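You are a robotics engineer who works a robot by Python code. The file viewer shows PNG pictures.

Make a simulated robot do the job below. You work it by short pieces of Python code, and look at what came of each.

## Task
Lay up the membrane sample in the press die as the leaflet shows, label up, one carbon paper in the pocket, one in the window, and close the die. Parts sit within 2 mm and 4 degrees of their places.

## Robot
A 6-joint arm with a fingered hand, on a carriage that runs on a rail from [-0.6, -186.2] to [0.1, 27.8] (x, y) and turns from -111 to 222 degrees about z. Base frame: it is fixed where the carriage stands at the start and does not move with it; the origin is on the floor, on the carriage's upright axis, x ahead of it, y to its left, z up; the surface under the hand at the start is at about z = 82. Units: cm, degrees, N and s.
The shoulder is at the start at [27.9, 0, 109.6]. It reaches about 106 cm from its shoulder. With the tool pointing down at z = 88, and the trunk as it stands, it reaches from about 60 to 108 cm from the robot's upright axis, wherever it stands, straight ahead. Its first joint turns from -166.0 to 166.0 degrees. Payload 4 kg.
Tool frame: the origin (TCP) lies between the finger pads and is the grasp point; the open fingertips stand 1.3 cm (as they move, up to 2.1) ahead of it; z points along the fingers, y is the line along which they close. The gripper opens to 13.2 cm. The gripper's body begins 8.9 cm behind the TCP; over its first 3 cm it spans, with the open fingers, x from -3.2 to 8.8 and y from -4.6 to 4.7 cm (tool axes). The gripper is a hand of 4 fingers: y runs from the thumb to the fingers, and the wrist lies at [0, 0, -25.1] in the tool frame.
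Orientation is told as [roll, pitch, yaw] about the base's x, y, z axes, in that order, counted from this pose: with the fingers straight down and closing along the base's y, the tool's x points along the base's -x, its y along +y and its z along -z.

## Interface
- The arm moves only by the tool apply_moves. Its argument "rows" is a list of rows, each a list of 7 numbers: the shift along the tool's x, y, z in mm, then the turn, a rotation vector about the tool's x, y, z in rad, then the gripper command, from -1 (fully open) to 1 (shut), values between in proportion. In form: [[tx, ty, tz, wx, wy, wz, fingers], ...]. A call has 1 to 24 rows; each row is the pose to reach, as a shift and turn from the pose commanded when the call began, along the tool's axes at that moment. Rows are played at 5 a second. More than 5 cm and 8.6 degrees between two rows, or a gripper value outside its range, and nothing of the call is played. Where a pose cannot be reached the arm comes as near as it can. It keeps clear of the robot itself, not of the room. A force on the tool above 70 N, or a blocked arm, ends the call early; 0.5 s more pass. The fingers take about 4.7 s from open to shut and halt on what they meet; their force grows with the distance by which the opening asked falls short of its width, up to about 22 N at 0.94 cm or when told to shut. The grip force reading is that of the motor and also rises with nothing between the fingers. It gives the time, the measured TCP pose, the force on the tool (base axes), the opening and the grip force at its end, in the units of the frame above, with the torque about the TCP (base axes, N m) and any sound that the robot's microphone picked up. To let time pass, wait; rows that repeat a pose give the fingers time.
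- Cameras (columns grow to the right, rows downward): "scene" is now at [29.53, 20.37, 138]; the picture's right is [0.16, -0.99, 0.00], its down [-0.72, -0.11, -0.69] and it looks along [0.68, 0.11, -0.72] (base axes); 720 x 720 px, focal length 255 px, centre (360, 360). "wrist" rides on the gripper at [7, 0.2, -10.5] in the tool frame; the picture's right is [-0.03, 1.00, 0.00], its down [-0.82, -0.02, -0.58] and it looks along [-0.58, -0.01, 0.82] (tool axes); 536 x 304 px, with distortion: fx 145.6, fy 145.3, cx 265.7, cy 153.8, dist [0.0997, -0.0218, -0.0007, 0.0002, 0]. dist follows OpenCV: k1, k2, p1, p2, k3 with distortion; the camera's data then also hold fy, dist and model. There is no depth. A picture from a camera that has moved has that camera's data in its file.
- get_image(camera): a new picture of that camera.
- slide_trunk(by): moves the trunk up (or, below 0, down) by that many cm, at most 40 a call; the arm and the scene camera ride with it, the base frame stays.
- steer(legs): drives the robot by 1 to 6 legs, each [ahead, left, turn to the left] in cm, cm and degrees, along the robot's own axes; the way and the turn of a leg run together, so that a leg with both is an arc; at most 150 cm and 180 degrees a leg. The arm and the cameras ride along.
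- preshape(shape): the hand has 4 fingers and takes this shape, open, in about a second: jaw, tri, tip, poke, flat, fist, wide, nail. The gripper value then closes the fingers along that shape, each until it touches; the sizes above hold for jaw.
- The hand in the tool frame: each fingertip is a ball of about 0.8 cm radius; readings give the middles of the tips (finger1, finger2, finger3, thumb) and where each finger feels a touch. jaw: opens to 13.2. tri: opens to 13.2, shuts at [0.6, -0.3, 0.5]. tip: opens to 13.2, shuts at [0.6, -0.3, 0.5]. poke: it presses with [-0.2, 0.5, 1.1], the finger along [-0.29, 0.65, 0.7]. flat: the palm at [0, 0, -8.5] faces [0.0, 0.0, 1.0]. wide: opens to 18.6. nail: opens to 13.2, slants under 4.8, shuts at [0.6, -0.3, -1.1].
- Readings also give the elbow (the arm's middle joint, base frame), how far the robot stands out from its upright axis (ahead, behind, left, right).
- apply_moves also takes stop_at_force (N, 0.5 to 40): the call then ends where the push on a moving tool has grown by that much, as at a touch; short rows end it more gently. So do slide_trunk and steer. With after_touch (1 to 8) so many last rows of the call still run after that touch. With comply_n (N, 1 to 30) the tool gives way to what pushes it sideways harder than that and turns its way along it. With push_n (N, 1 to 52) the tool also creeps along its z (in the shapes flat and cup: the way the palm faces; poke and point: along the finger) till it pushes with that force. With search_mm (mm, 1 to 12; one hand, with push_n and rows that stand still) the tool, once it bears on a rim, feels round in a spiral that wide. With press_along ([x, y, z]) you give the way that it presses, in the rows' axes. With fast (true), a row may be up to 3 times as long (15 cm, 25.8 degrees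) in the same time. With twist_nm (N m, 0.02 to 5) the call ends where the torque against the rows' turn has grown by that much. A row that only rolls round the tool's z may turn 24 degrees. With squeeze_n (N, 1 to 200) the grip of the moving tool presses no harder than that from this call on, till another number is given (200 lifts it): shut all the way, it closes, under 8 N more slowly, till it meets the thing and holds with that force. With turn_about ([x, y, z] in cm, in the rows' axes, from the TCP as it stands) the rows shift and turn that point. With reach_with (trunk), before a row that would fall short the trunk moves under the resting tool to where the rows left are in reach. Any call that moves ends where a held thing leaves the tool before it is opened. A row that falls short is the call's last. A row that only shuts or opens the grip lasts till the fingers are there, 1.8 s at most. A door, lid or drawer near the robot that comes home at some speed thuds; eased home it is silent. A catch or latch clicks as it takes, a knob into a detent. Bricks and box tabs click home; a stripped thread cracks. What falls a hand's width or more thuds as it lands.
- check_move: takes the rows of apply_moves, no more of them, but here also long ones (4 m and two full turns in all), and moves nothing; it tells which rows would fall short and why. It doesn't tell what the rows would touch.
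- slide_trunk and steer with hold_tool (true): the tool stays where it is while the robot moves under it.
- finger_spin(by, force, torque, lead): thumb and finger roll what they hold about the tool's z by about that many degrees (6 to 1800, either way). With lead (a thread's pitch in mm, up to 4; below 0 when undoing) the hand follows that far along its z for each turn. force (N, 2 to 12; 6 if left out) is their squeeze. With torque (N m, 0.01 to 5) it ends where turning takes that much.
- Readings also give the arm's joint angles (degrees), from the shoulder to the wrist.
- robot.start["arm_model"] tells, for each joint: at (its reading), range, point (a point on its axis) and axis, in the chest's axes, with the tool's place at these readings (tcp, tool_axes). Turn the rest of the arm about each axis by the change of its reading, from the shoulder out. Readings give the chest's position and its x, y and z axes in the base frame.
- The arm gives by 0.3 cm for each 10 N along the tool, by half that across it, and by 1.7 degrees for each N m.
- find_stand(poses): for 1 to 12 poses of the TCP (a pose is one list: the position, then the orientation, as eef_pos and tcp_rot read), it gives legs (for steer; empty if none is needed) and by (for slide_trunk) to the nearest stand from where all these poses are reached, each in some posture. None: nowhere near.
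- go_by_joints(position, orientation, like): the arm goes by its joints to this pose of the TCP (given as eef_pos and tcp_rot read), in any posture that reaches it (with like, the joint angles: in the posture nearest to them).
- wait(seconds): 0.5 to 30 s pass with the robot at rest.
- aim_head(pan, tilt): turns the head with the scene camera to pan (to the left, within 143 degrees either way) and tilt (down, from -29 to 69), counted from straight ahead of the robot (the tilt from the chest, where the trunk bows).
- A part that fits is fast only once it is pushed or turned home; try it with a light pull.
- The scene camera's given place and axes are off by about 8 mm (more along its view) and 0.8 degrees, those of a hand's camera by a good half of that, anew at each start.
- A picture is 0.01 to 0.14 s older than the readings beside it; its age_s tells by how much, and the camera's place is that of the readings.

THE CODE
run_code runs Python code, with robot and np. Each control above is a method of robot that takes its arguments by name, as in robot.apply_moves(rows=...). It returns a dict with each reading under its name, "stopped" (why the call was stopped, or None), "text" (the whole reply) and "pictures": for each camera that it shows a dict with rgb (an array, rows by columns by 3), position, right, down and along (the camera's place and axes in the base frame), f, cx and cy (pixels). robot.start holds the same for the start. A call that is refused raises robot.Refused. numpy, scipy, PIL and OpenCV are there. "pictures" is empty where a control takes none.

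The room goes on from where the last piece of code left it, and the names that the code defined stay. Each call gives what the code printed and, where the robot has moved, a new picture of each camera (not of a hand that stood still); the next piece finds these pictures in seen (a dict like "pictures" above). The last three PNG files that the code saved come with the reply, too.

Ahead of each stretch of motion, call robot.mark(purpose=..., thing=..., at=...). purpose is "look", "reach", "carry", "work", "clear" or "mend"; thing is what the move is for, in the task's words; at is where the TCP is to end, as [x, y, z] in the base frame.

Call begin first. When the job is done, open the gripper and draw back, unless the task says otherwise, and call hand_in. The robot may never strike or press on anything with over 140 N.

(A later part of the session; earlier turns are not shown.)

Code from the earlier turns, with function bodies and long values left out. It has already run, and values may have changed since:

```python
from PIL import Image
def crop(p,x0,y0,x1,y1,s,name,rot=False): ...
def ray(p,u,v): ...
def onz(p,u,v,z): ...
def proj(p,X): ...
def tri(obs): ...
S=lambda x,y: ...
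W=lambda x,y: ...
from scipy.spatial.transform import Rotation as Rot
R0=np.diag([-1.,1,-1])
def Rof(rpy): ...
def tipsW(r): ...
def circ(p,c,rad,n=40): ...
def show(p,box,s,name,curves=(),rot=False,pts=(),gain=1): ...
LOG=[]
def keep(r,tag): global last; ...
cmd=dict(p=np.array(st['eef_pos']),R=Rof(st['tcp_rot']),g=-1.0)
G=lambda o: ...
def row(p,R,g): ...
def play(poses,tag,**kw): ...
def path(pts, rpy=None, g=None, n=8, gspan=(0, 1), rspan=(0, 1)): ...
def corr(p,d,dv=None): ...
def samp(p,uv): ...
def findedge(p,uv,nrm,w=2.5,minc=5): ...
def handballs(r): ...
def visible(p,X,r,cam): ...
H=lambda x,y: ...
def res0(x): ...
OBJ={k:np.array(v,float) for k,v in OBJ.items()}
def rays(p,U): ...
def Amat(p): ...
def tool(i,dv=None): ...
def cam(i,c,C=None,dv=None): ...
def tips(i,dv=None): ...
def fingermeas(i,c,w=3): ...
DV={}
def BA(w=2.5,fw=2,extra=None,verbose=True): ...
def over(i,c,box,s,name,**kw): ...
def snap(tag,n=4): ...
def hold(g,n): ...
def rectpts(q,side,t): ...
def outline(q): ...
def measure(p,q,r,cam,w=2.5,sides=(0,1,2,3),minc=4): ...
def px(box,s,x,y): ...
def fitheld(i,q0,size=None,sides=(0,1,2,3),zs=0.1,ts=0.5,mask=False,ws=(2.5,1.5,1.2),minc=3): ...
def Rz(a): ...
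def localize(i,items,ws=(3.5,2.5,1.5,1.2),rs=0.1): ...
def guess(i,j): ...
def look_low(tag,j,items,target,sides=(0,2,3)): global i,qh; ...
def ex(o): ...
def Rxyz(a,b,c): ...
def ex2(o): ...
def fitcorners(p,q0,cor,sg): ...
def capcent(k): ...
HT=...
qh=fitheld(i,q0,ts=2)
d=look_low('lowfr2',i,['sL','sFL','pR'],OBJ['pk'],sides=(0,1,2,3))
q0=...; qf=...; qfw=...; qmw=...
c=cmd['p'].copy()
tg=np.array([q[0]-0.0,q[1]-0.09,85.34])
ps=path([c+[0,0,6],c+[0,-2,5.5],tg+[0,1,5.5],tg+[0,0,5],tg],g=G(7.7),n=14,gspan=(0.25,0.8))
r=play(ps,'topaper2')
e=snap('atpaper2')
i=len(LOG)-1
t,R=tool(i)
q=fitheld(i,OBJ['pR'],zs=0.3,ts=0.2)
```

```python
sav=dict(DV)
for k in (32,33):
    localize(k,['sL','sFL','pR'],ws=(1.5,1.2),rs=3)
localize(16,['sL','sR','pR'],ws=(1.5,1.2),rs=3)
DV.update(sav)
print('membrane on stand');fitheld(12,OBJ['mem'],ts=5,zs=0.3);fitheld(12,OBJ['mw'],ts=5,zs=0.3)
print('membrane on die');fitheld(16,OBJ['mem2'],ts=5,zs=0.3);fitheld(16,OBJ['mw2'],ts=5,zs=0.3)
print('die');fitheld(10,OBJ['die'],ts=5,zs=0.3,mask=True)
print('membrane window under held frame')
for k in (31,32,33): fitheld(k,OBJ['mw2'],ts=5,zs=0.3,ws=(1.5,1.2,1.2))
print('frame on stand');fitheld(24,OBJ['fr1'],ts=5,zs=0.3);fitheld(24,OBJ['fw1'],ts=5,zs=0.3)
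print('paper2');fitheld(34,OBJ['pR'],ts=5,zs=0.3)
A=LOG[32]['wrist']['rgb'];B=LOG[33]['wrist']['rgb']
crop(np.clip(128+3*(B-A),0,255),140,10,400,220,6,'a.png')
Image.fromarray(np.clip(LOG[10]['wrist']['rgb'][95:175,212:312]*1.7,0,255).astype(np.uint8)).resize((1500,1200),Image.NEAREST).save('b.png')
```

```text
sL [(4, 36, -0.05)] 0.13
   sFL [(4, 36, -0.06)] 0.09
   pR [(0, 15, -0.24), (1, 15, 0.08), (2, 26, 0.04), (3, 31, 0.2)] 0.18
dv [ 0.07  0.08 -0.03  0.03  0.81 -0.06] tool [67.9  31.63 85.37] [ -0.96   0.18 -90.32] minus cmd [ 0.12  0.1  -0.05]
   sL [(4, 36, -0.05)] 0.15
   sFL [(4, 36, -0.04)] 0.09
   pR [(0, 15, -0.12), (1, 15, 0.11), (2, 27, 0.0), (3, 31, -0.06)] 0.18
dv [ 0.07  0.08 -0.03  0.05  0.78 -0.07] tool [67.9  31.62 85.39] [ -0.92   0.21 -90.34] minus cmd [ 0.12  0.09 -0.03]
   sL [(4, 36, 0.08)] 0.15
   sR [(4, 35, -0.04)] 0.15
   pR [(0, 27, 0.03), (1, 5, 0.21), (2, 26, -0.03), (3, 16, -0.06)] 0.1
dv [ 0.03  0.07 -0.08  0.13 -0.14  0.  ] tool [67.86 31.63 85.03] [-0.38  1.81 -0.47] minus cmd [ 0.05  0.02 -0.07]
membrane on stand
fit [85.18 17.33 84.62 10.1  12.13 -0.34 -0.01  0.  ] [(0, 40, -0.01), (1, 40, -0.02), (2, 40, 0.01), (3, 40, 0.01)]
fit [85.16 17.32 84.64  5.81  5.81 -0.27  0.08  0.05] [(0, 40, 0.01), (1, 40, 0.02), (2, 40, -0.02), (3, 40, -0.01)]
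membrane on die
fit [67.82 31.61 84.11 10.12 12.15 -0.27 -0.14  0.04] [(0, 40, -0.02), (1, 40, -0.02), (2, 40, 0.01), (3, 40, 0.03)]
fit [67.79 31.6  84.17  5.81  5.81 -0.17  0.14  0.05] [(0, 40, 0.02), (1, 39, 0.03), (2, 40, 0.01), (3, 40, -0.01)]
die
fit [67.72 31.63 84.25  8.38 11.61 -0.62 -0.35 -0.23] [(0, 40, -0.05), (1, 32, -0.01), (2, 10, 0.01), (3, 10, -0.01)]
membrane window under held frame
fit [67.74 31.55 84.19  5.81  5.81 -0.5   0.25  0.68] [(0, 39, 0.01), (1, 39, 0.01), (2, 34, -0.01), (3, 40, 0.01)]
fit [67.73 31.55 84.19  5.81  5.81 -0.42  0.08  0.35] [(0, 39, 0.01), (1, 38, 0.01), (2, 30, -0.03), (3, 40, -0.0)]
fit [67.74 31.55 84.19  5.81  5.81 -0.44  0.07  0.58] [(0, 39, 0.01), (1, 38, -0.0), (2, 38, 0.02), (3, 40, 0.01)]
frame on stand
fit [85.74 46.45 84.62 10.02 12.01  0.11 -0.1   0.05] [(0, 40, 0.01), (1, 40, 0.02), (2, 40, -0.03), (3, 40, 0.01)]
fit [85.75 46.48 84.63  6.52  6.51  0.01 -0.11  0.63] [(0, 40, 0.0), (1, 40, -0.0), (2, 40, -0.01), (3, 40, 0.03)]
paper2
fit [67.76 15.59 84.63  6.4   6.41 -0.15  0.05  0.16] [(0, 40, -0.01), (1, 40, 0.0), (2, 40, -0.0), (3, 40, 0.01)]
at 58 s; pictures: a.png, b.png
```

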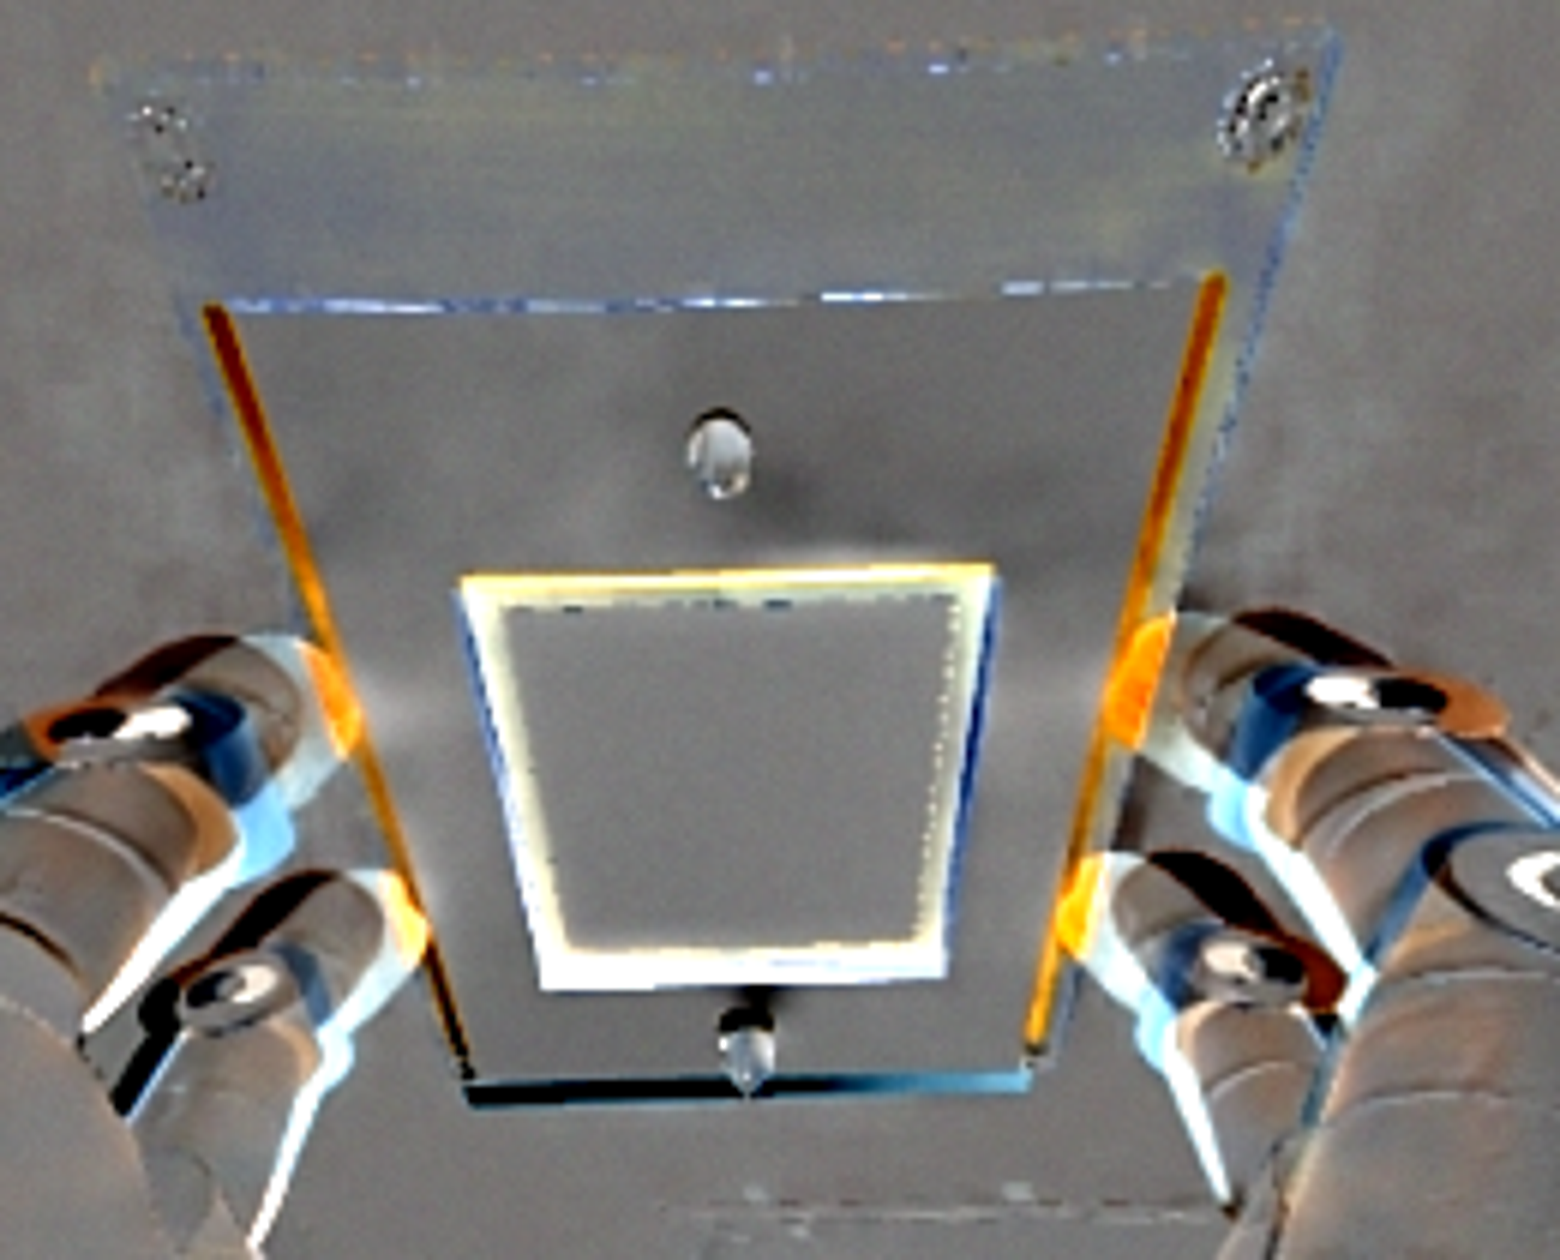

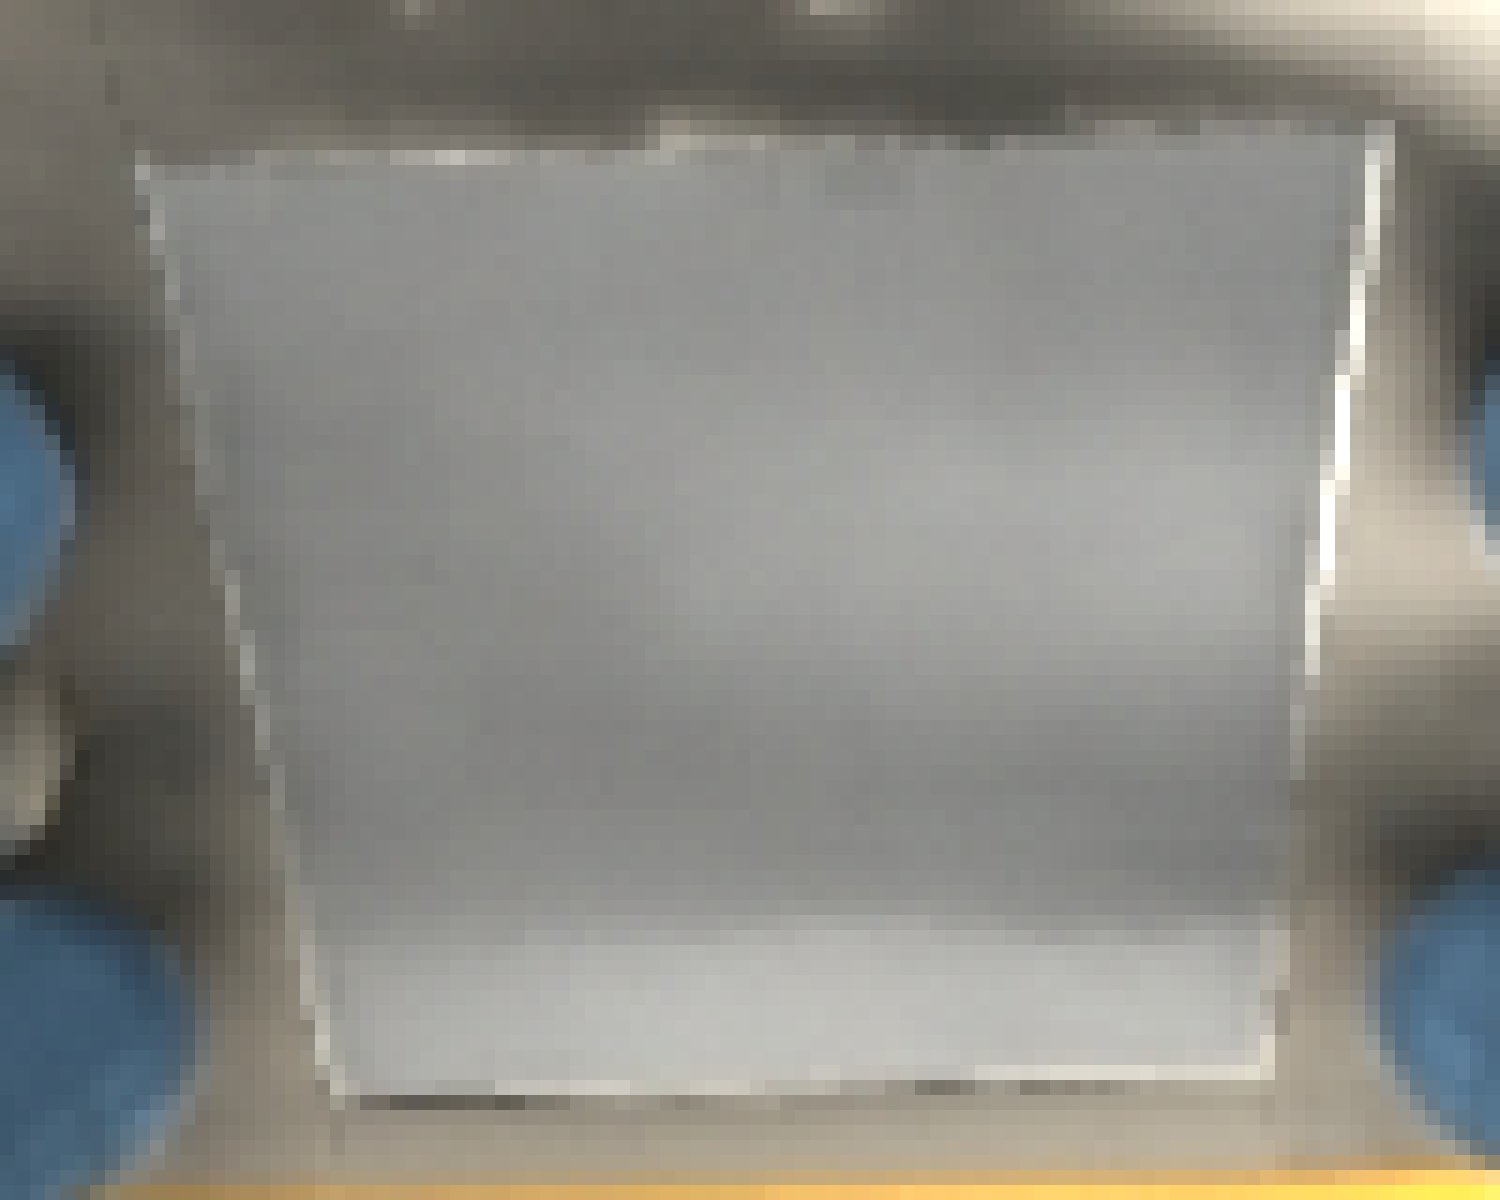

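```python
r=play(path([cmd['p']+[-0.14,-0.08,0.06]],n=1),'trimp2')
e=snap('atpaper2b');i=len(LOG)-1;guess(i,i-1);localize(i,['pR'])
t,R=tool(i);v=R.T@(OBJ['pR'][:3]-t);print('paper in tool',v)
if 0.63<v[2]<0.74:
    r=play(hold(G(5.7),3),'gripp2',squeeze_n=2);print(r.get('touch'))
    e=snap('gripp2');i=len(LOG)-1;guess(i,i-1);DV[i][3:]=DV[i-1][3:]
    qh=fitheld(i,OBJ['pR'],ts=3,zs=0.3,ws=(2.5,1.5,1.2));t,R=tool(i);HT=R.T@(qh[:3]-t);print(HT)
    show(cam(i,'wrist'),(160,80,370,200),8,'a.png',[outline(qh)],pts=fitheld.U)
```

```text
34 trimp2 t 58.5 pos [67.59, 15.55, 85.29] rot [-0.1, 0.3, -90.4] F [0.3, 0.9, 1.5] open 7.68 gf 0.1 stop None
snap 35 atpaper2b 58.5 [67.59, 15.55, 85.29] [-0.1, 0.3, -90.4] 7.68 [[1.83, 4.6, 0.5], [-1.81, 4.64, 0.5], [-1.81, -4.68, 0.46], [1.73, -4.69, 0.55]]
   pR [(0, 40, -0.05), (1, 40, -0.05), (2, 40, 0.02), (3, 40, 0.01)] 0.09
dv [ 0.12  0.18 -0.08 -0.02 -0.01  0.03] tool [67.8  15.71 85.35] [ -0.09   0.32 -90.28] minus cmd [ 0.19  0.29 -0.05]
paper in tool [-0.13 -0.05  0.71]
35 gripp2 t 59.9 pos [67.59, 15.55, 85.28] rot [-0.1, 0.3, -90.4] F [-0.3, 0.9, -0.2] open 6.11 gf 2.2 stop None
[[1.8, 3.2, 0.46], [-1.85, 3.15, 0.54], [-1.8, -3.22, 0.49], [1.77, -3.21, 0.58]]
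snap 36 gripp2 59.9 [67.59, 15.55, 85.28] [-0.1, 0.3, -90.4] 6.11 [[1.81, 3.97, 0.48], [-1.79, 3.86, 0.43], [-1.81, -3.84, 0.5], [1.79, -3.87, 0.42]]
fit [67.83 15.59 84.63  6.4   6.41 -0.35  0.1  -0.01] [(0, 35, -0.0), (1, 38, 0.02), (2, 40, -0.03), (3, 40, -0.01)]
[-0.13  0.03  0.71]
at 60 s; pictures: scene, wrist, a.png
```

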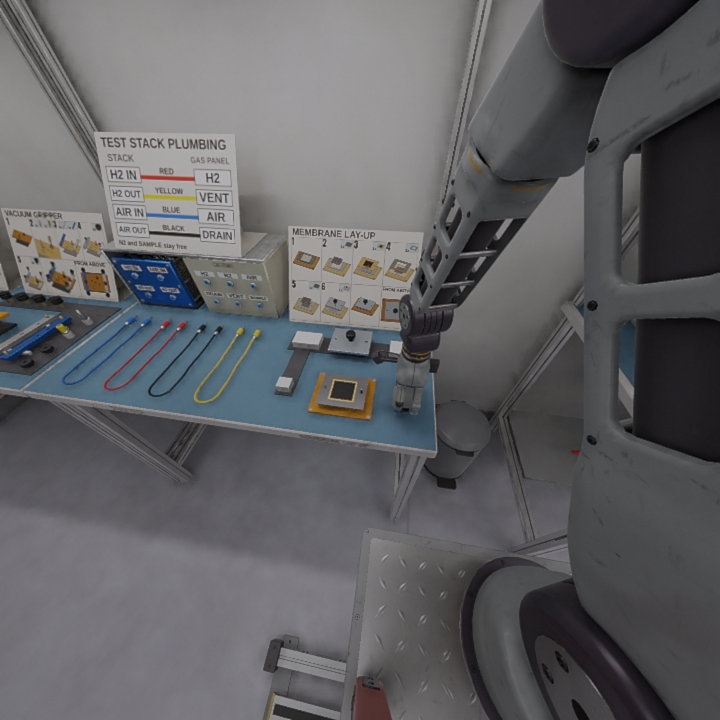

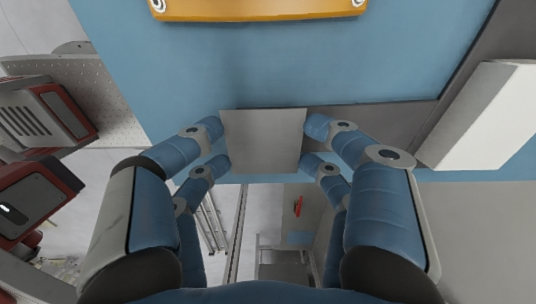

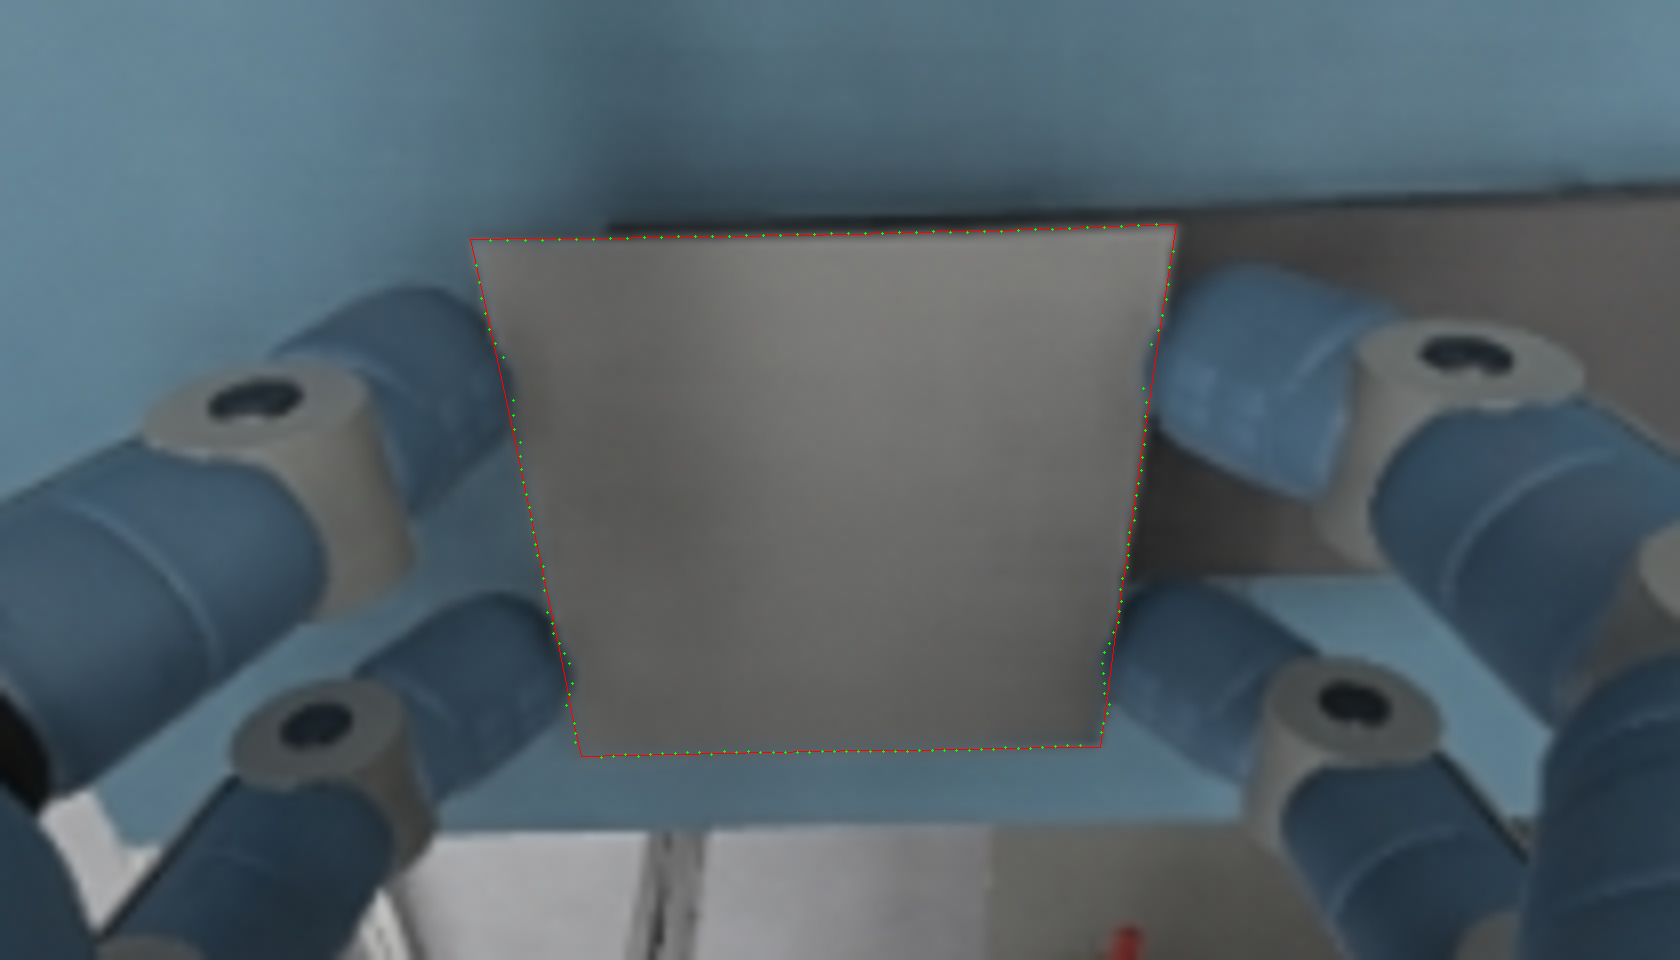

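```python
robot.mark(purpose='carry',thing='second carbon paper',at=[67.7,31.7,86.15])
c=cmd['p'].copy();tg=np.array([67.665,31.62,86.3])
ps=path([c+[0,0,4],c+[0,2,4],tg+[0,0,3.5],tg+[0,0,3],tg],n=13)
print(np.array([p[0] for p in ps]).T)
r=play(ps,'carryp2');print(r.get('touch'))
OBJ['fr2']=np.r_[qf[:6]];OBJ['fw2']=np.r_[qfw[:6]]
IT=['sL','sFL','fr2',('fw2',(3,))]
d=look_low('lowp2',33,IT,OBJ['fr2'],sides=(0,1,2,3))
show(cam(i,'wrist'),(140,10,400,220),6,'a.png',localize.C,pts=localize.U)
show(cam(i,'wrist'),(190,70,340,190),10,'b.png',[outline(qh),outline(OBJ['fw2'])],pts=fitheld.U,gain=1.2)
```

```text
[[67.62 67.62 67.62 67.62 67.63 67.63 67.64 67.65 67.66 67.66 67.66 67.66 67.67]
 [15.43 15.53 16.19 17.77 19.85 22.16 24.56 26.89 29.   30.71 31.54 31.62 31.62]
 [85.69 86.53 87.7  88.53 88.98 89.21 89.29 89.23 89.   88.47 87.43 86.59 86.3 ]]
36 carryp2 t 63.0 pos [67.54, 31.78, 86.22] rot [-0.1, 0.3, -90.4] F [0.5, 0.3, 0.2] open 6.12 gf 2.0 stop None
[[1.85, 3.21, 0.42], [-1.77, 3.22, 0.58], [-1.8, -3.24, 0.48], [1.8, -3.15, 0.51]]
snap 37 lowp2 63.0 [67.54, 31.78, 86.22] [-0.1, 0.3, -90.4] 6.12 [[1.81, 3.97, 0.48], [-1.79, 3.86, 0.43], [-1.81, -3.84, 0.5], [1.79, -3.87, 0.42]]
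   sL [(4, 36, -0.04)] 0.19
   sFL [(4, 36, -0.05)] 0.11
   fr2 [(0, 16, -0.36), (1, 14, 0.44), (2, 39, 0.04), (3, 40, -0.01)] 0.19
   fw2 [(3, 40, 0.05)] 0.11
dv [-0.04  0.18  0.06  0.01  0.04 -0.07] tool [67.71 31.73 86.22] [ -0.13   0.24 -90.38] minus cmd [ 0.04  0.11 -0.08]
fit [67.72 31.58 85.48  6.4   6.41 -0.61  0.14 -0.04] [(0, 36, -0.07), (1, 38, -0.07), (2, 40, 0.09), (3, 40, 0.06)]
in tool [-0.16  0.02  0.74] to go [ 0.04  0.   -1.17  3.63  5.6   0.43] [-38.5, 35.7, 0.0, 113.6, 0.4, 30.5, 38.4]
at 63 s; pictures: scene, wrist, a.png, b.png
```

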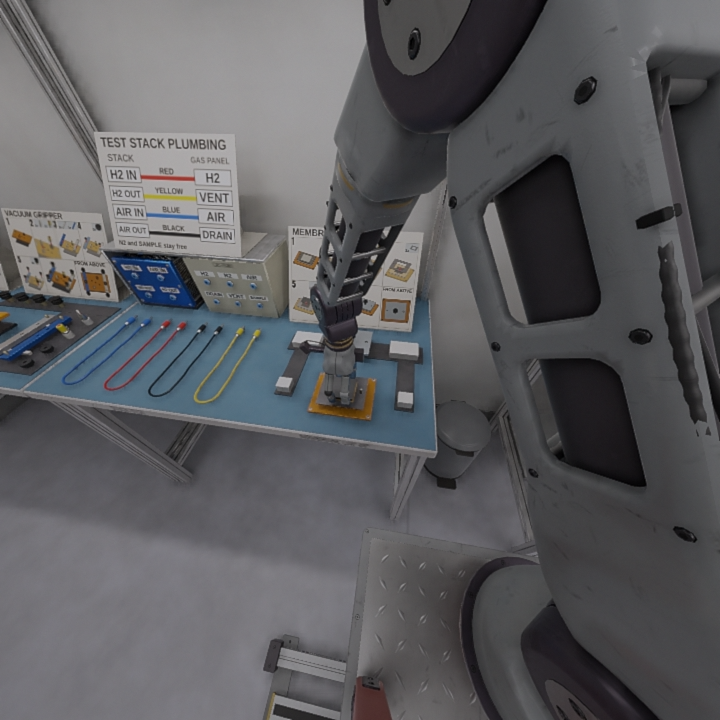

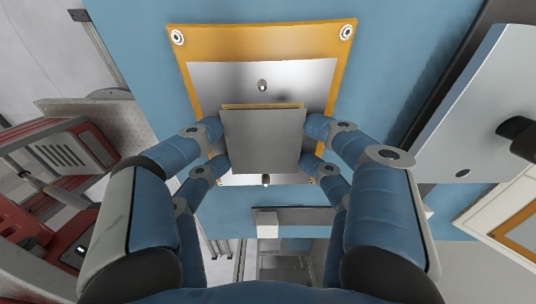

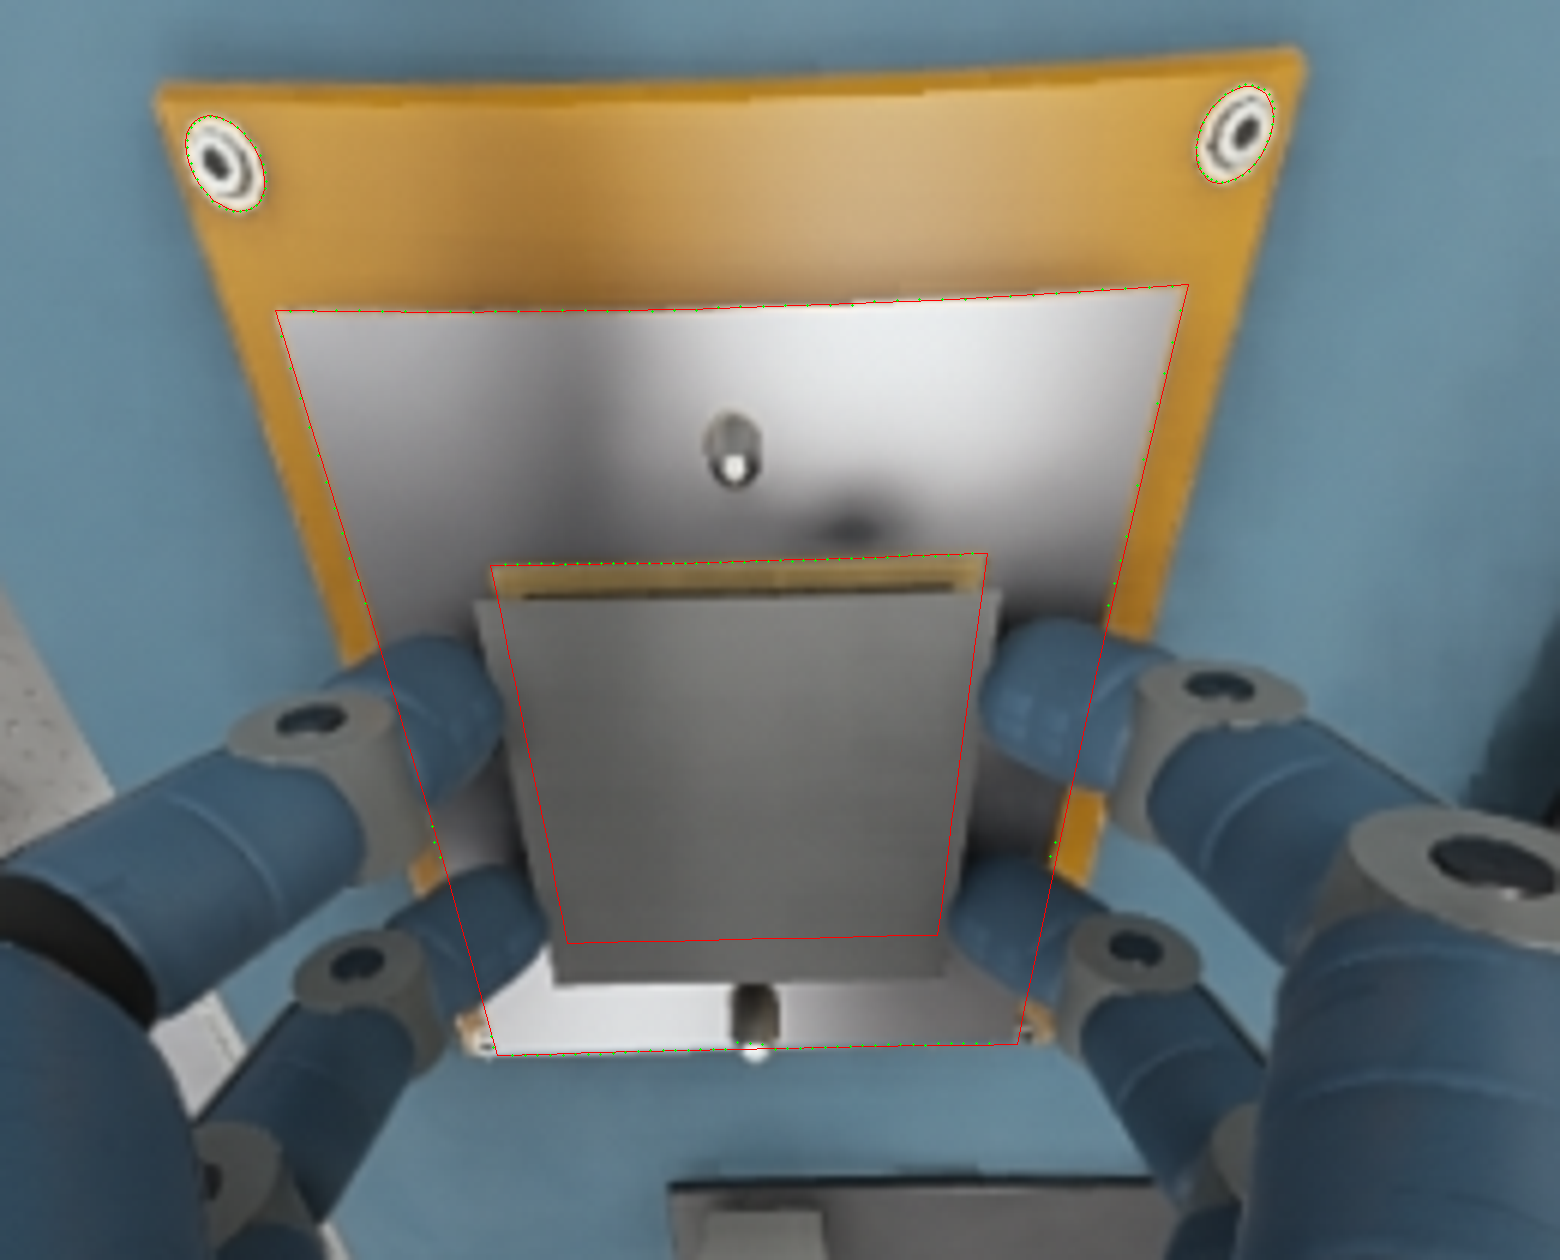

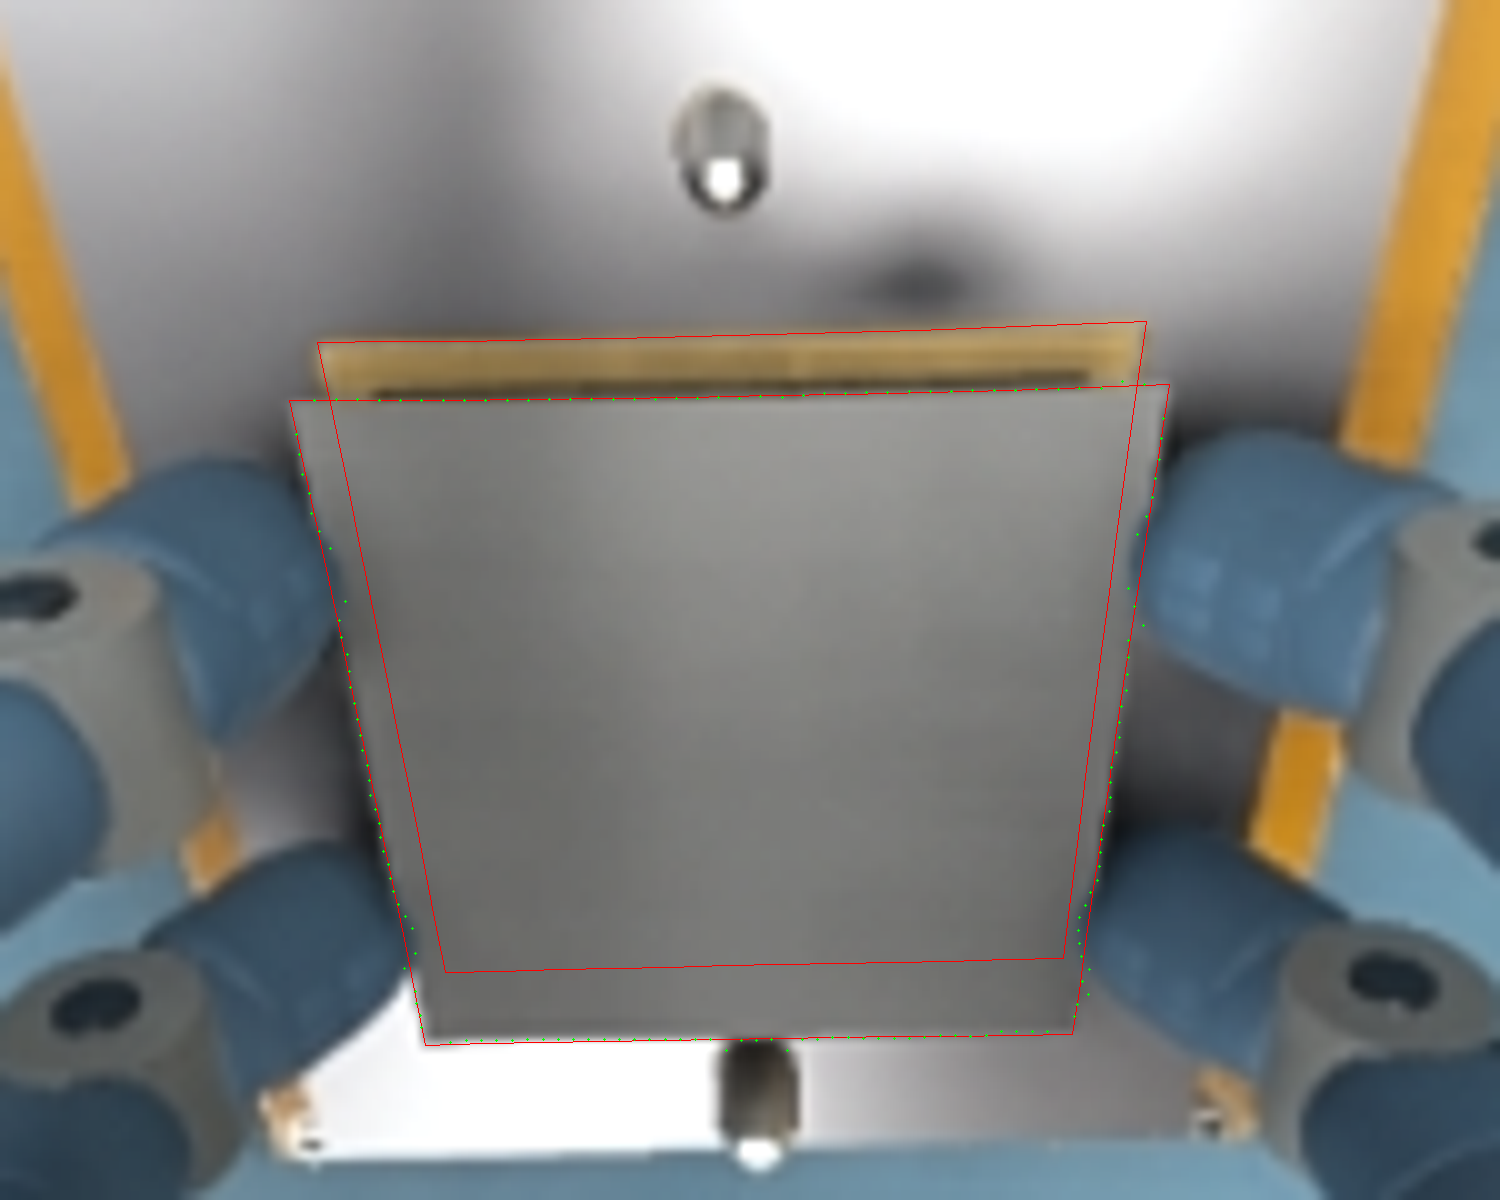

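```python
OBJ['fr2']=qf.copy();OBJ['fw2']=qfw.copy()
localize(37,IT,ws=(1.5,1.2));q=fitheld(37,qh,ws=(1.5,1.2),ts=0.2);print(OBJ['fr2'][:6]-q[:6])
print(Rot.from_matrix(cmd['R']@R0).as_euler('xyz',degrees=True))
r=play(path([cmd['p']+[0.03,0.005,-0.14]],Rz(0.45)@cmd['R'],n=2),'trimp2');print(r.get('touch'))
d=look_low('lowp2b',37,IT,OBJ['fr2'],sides=(0,1,2,3))
show(cam(i,'wrist'),(190,70,340,190),10,'b.png',[outline(qh),outline(OBJ['fw2'])],pts=fitheld.U,gain=1.2)
```

```text
sL [(4, 36, -0.03)] 0.14
   sFL [(4, 36, -0.05)] 0.13
   fr2 [(0, 16, -0.11), (1, 14, 0.16), (2, 39, -0.03), (3, 40, -0.0)] 0.11
   fw2 [(3, 40, 0.07)] 0.15
dv [-0.04  0.19  0.06  0.01  0.07 -0.05] tool [67.71 31.73 86.22] [ -0.15   0.24 -90.37] minus cmd [ 0.04  0.11 -0.08]
fit [67.72 31.58 85.49  6.4   6.41 -0.59  0.24 -0.08] [(0, 36, -0.06), (1, 38, -0.06), (2, 39, 0.06), (3, 40, 0.05)]
[ 0.04 -0.   -1.18  3.63  5.6   0.41]
[  0.12   0.35 -90.5 ]
37 trimp2 t 63.7 pos [67.66, 31.66, 86.09] rot [0.0, 0.3, -89.8] F [-0.1, 0.5, 0.2] open 6.12 gf 2.1 stop None
[[1.84, 3.13, 0.45], [-1.76, 3.16, 0.55], [-1.73, -3.17, 0.49], [1.81, -3.14, 0.5]]
snap 38 lowp2b 63.7 [67.66, 31.66, 86.09] [0.0, 0.3, -89.8] 6.12 [[1.81, 3.97, 0.48], [-1.79, 3.86, 0.43], [-1.81, -3.84, 0.5], [1.79, -3.87, 0.42]]
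   sL [(4, 36, -0.0)] 0.07
   sFL [(4, 36, -0.07)] 0.11
   fr2 [(0, 14, -0.06), (1, 14, 0.18), (2, 40, 0.0), (3, 40, -0.03)] 0.11
   fw2 [(3, 40, 0.18)] 0.22
dv [ 0.06  0.06  0.06 -0.01  0.06 -0.02] tool [67.73 31.75 86.09] [ -0.18   0.26 -89.88] minus cmd [ 0.03  0.13 -0.07]
fit [67.74 31.6  85.35  6.4   6.41 -0.14  0.16 -0.04] [(0, 36, -0.08), (1, 37, -0.04), (2, 40, 0.09), (3, 40, 0.02)]
in tool [-0.16  0.02  0.74] to go [ 0.02 -0.02 -1.04  3.63  5.6  -0.04] [-38.5, 35.8, 0.0, 113.6, 0.4, 30.4, 37.9]
at 64 s; pictures: scene, wrist, b.png
```

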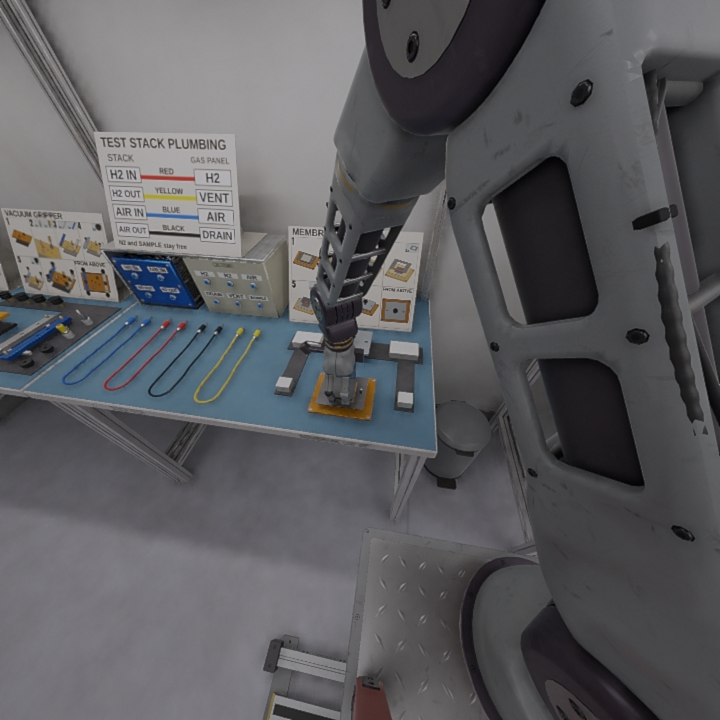

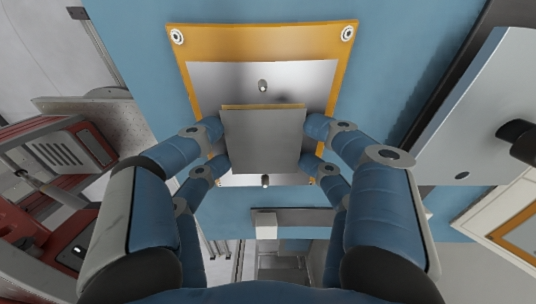

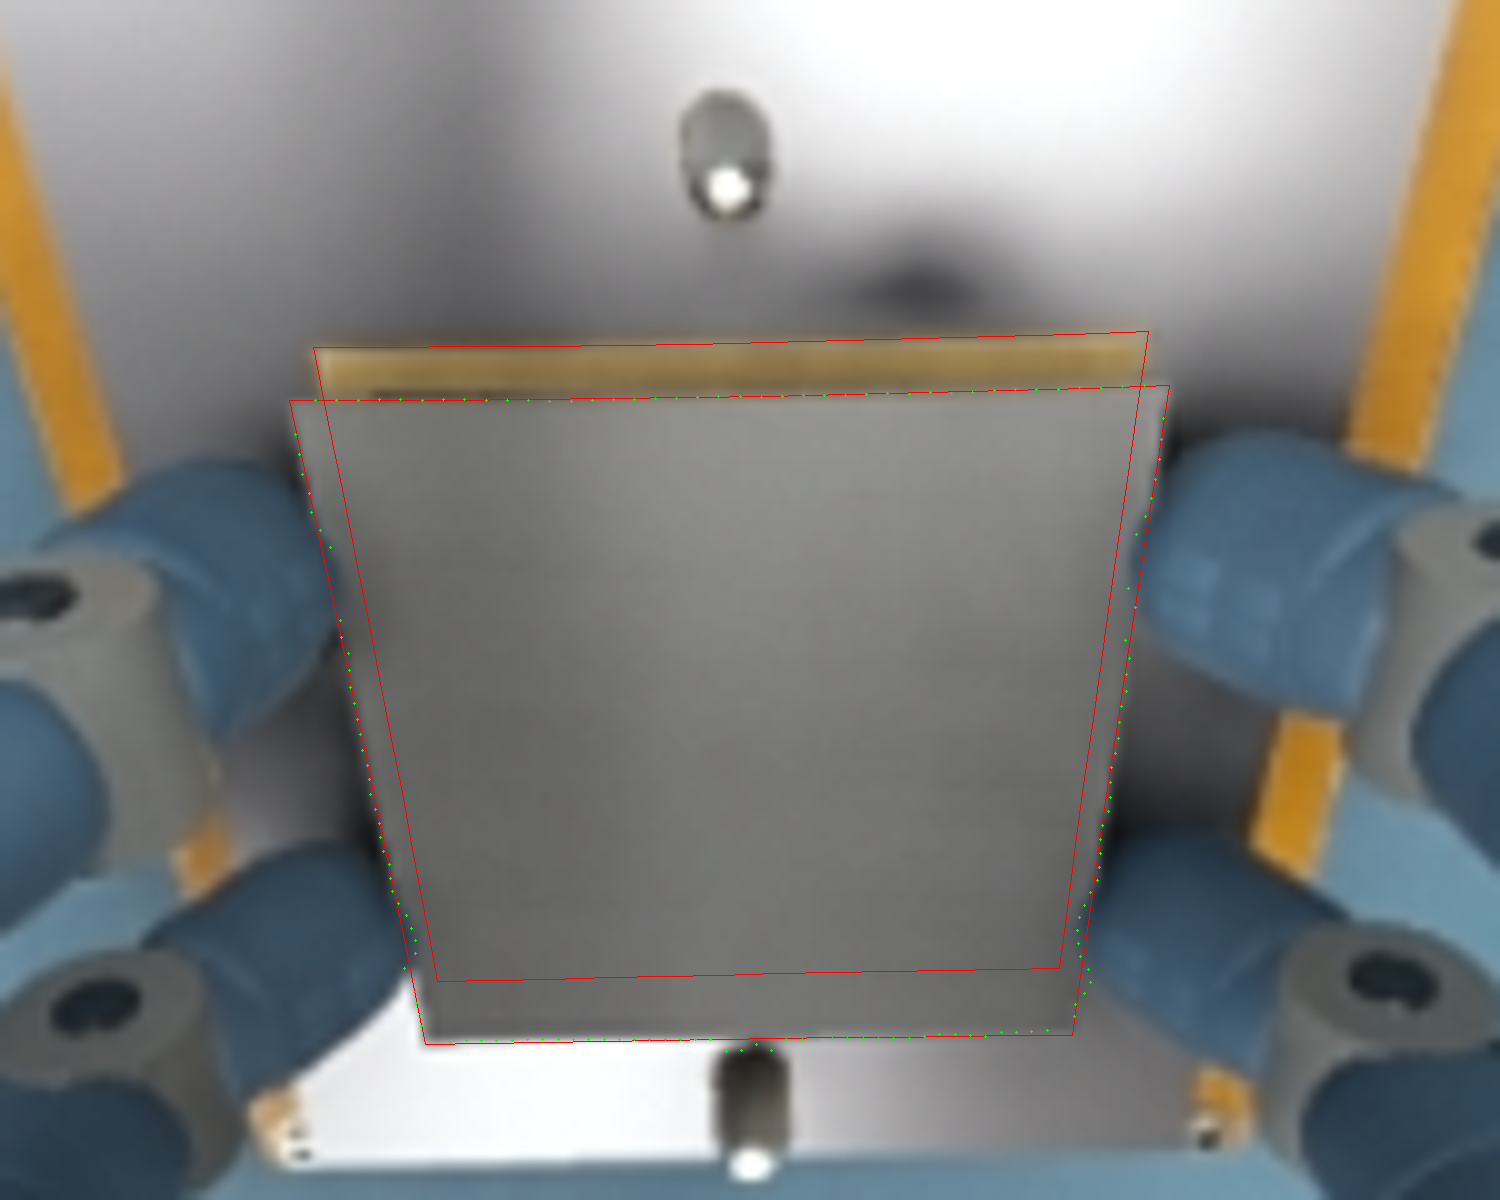

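```python
robot.mark(purpose='clear',thing='second carbon paper',at=[float(x) for x in cmd['p']])
r=play(hold(G(7.4),2),'release2');print(r.get('touch'))
e=snap('rel2');i=len(LOG)-1;guess(i,i-1);localize(i,['sL','sFL','fr2'])
fitheld(i,OBJ['fr2'],ts=3,zs=0.3,mask=True)
show(cam(i,'wrist'),(190,70,340,190),10,'a.png',gain=1.3)
Image.fromarray(np.clip(LOG[i]['wrist']['rgb'][95:175,212:312]*1.3,0,255).astype(np.uint8)).resize((1500,1200),Image.NEAREST).save('b.png')
```

```text
38 release2 t 65.1 pos [67.65, 31.66, 86.1] rot [0.0, 0.3, -89.8] F [0.3, -0.3, 0.2] open 7.31 gf 0.0 stop None
None
snap 39 rel2 65.1 [67.65, 31.66, 86.1] [0.0, 0.3, -89.8] 7.31 [[1.82, 4.53, 0.47], [-1.8, 4.47, 0.49], [-1.78, -4.48, 0.6], [1.86, -4.51, 0.53]]
   sL [(4, 36, -0.02)] 0.08
   sFL [(4, 36, -0.06)] 0.12
   fr2 [(0, 19, -0.15), (1, 15, 0.16), (2, 40, 0.01), (3, 40, -0.0)] 0.12
dv [ 0.07  0.06  0.07 -0.    0.07 -0.02] tool [67.72 31.75 86.1 ] [ -0.19   0.26 -89.88] minus cmd [ 0.03  0.13 -0.06]
fit [67.74 31.58 84.31 10.02 12.01 -0.3  -0.    0.48] [(0, 18, -0.02), (1, 15, 0.0), (2, 40, 0.0), (3, 40, -0.01)]
at 65 s; pictures: scene, wrist, a.png, b.png
```

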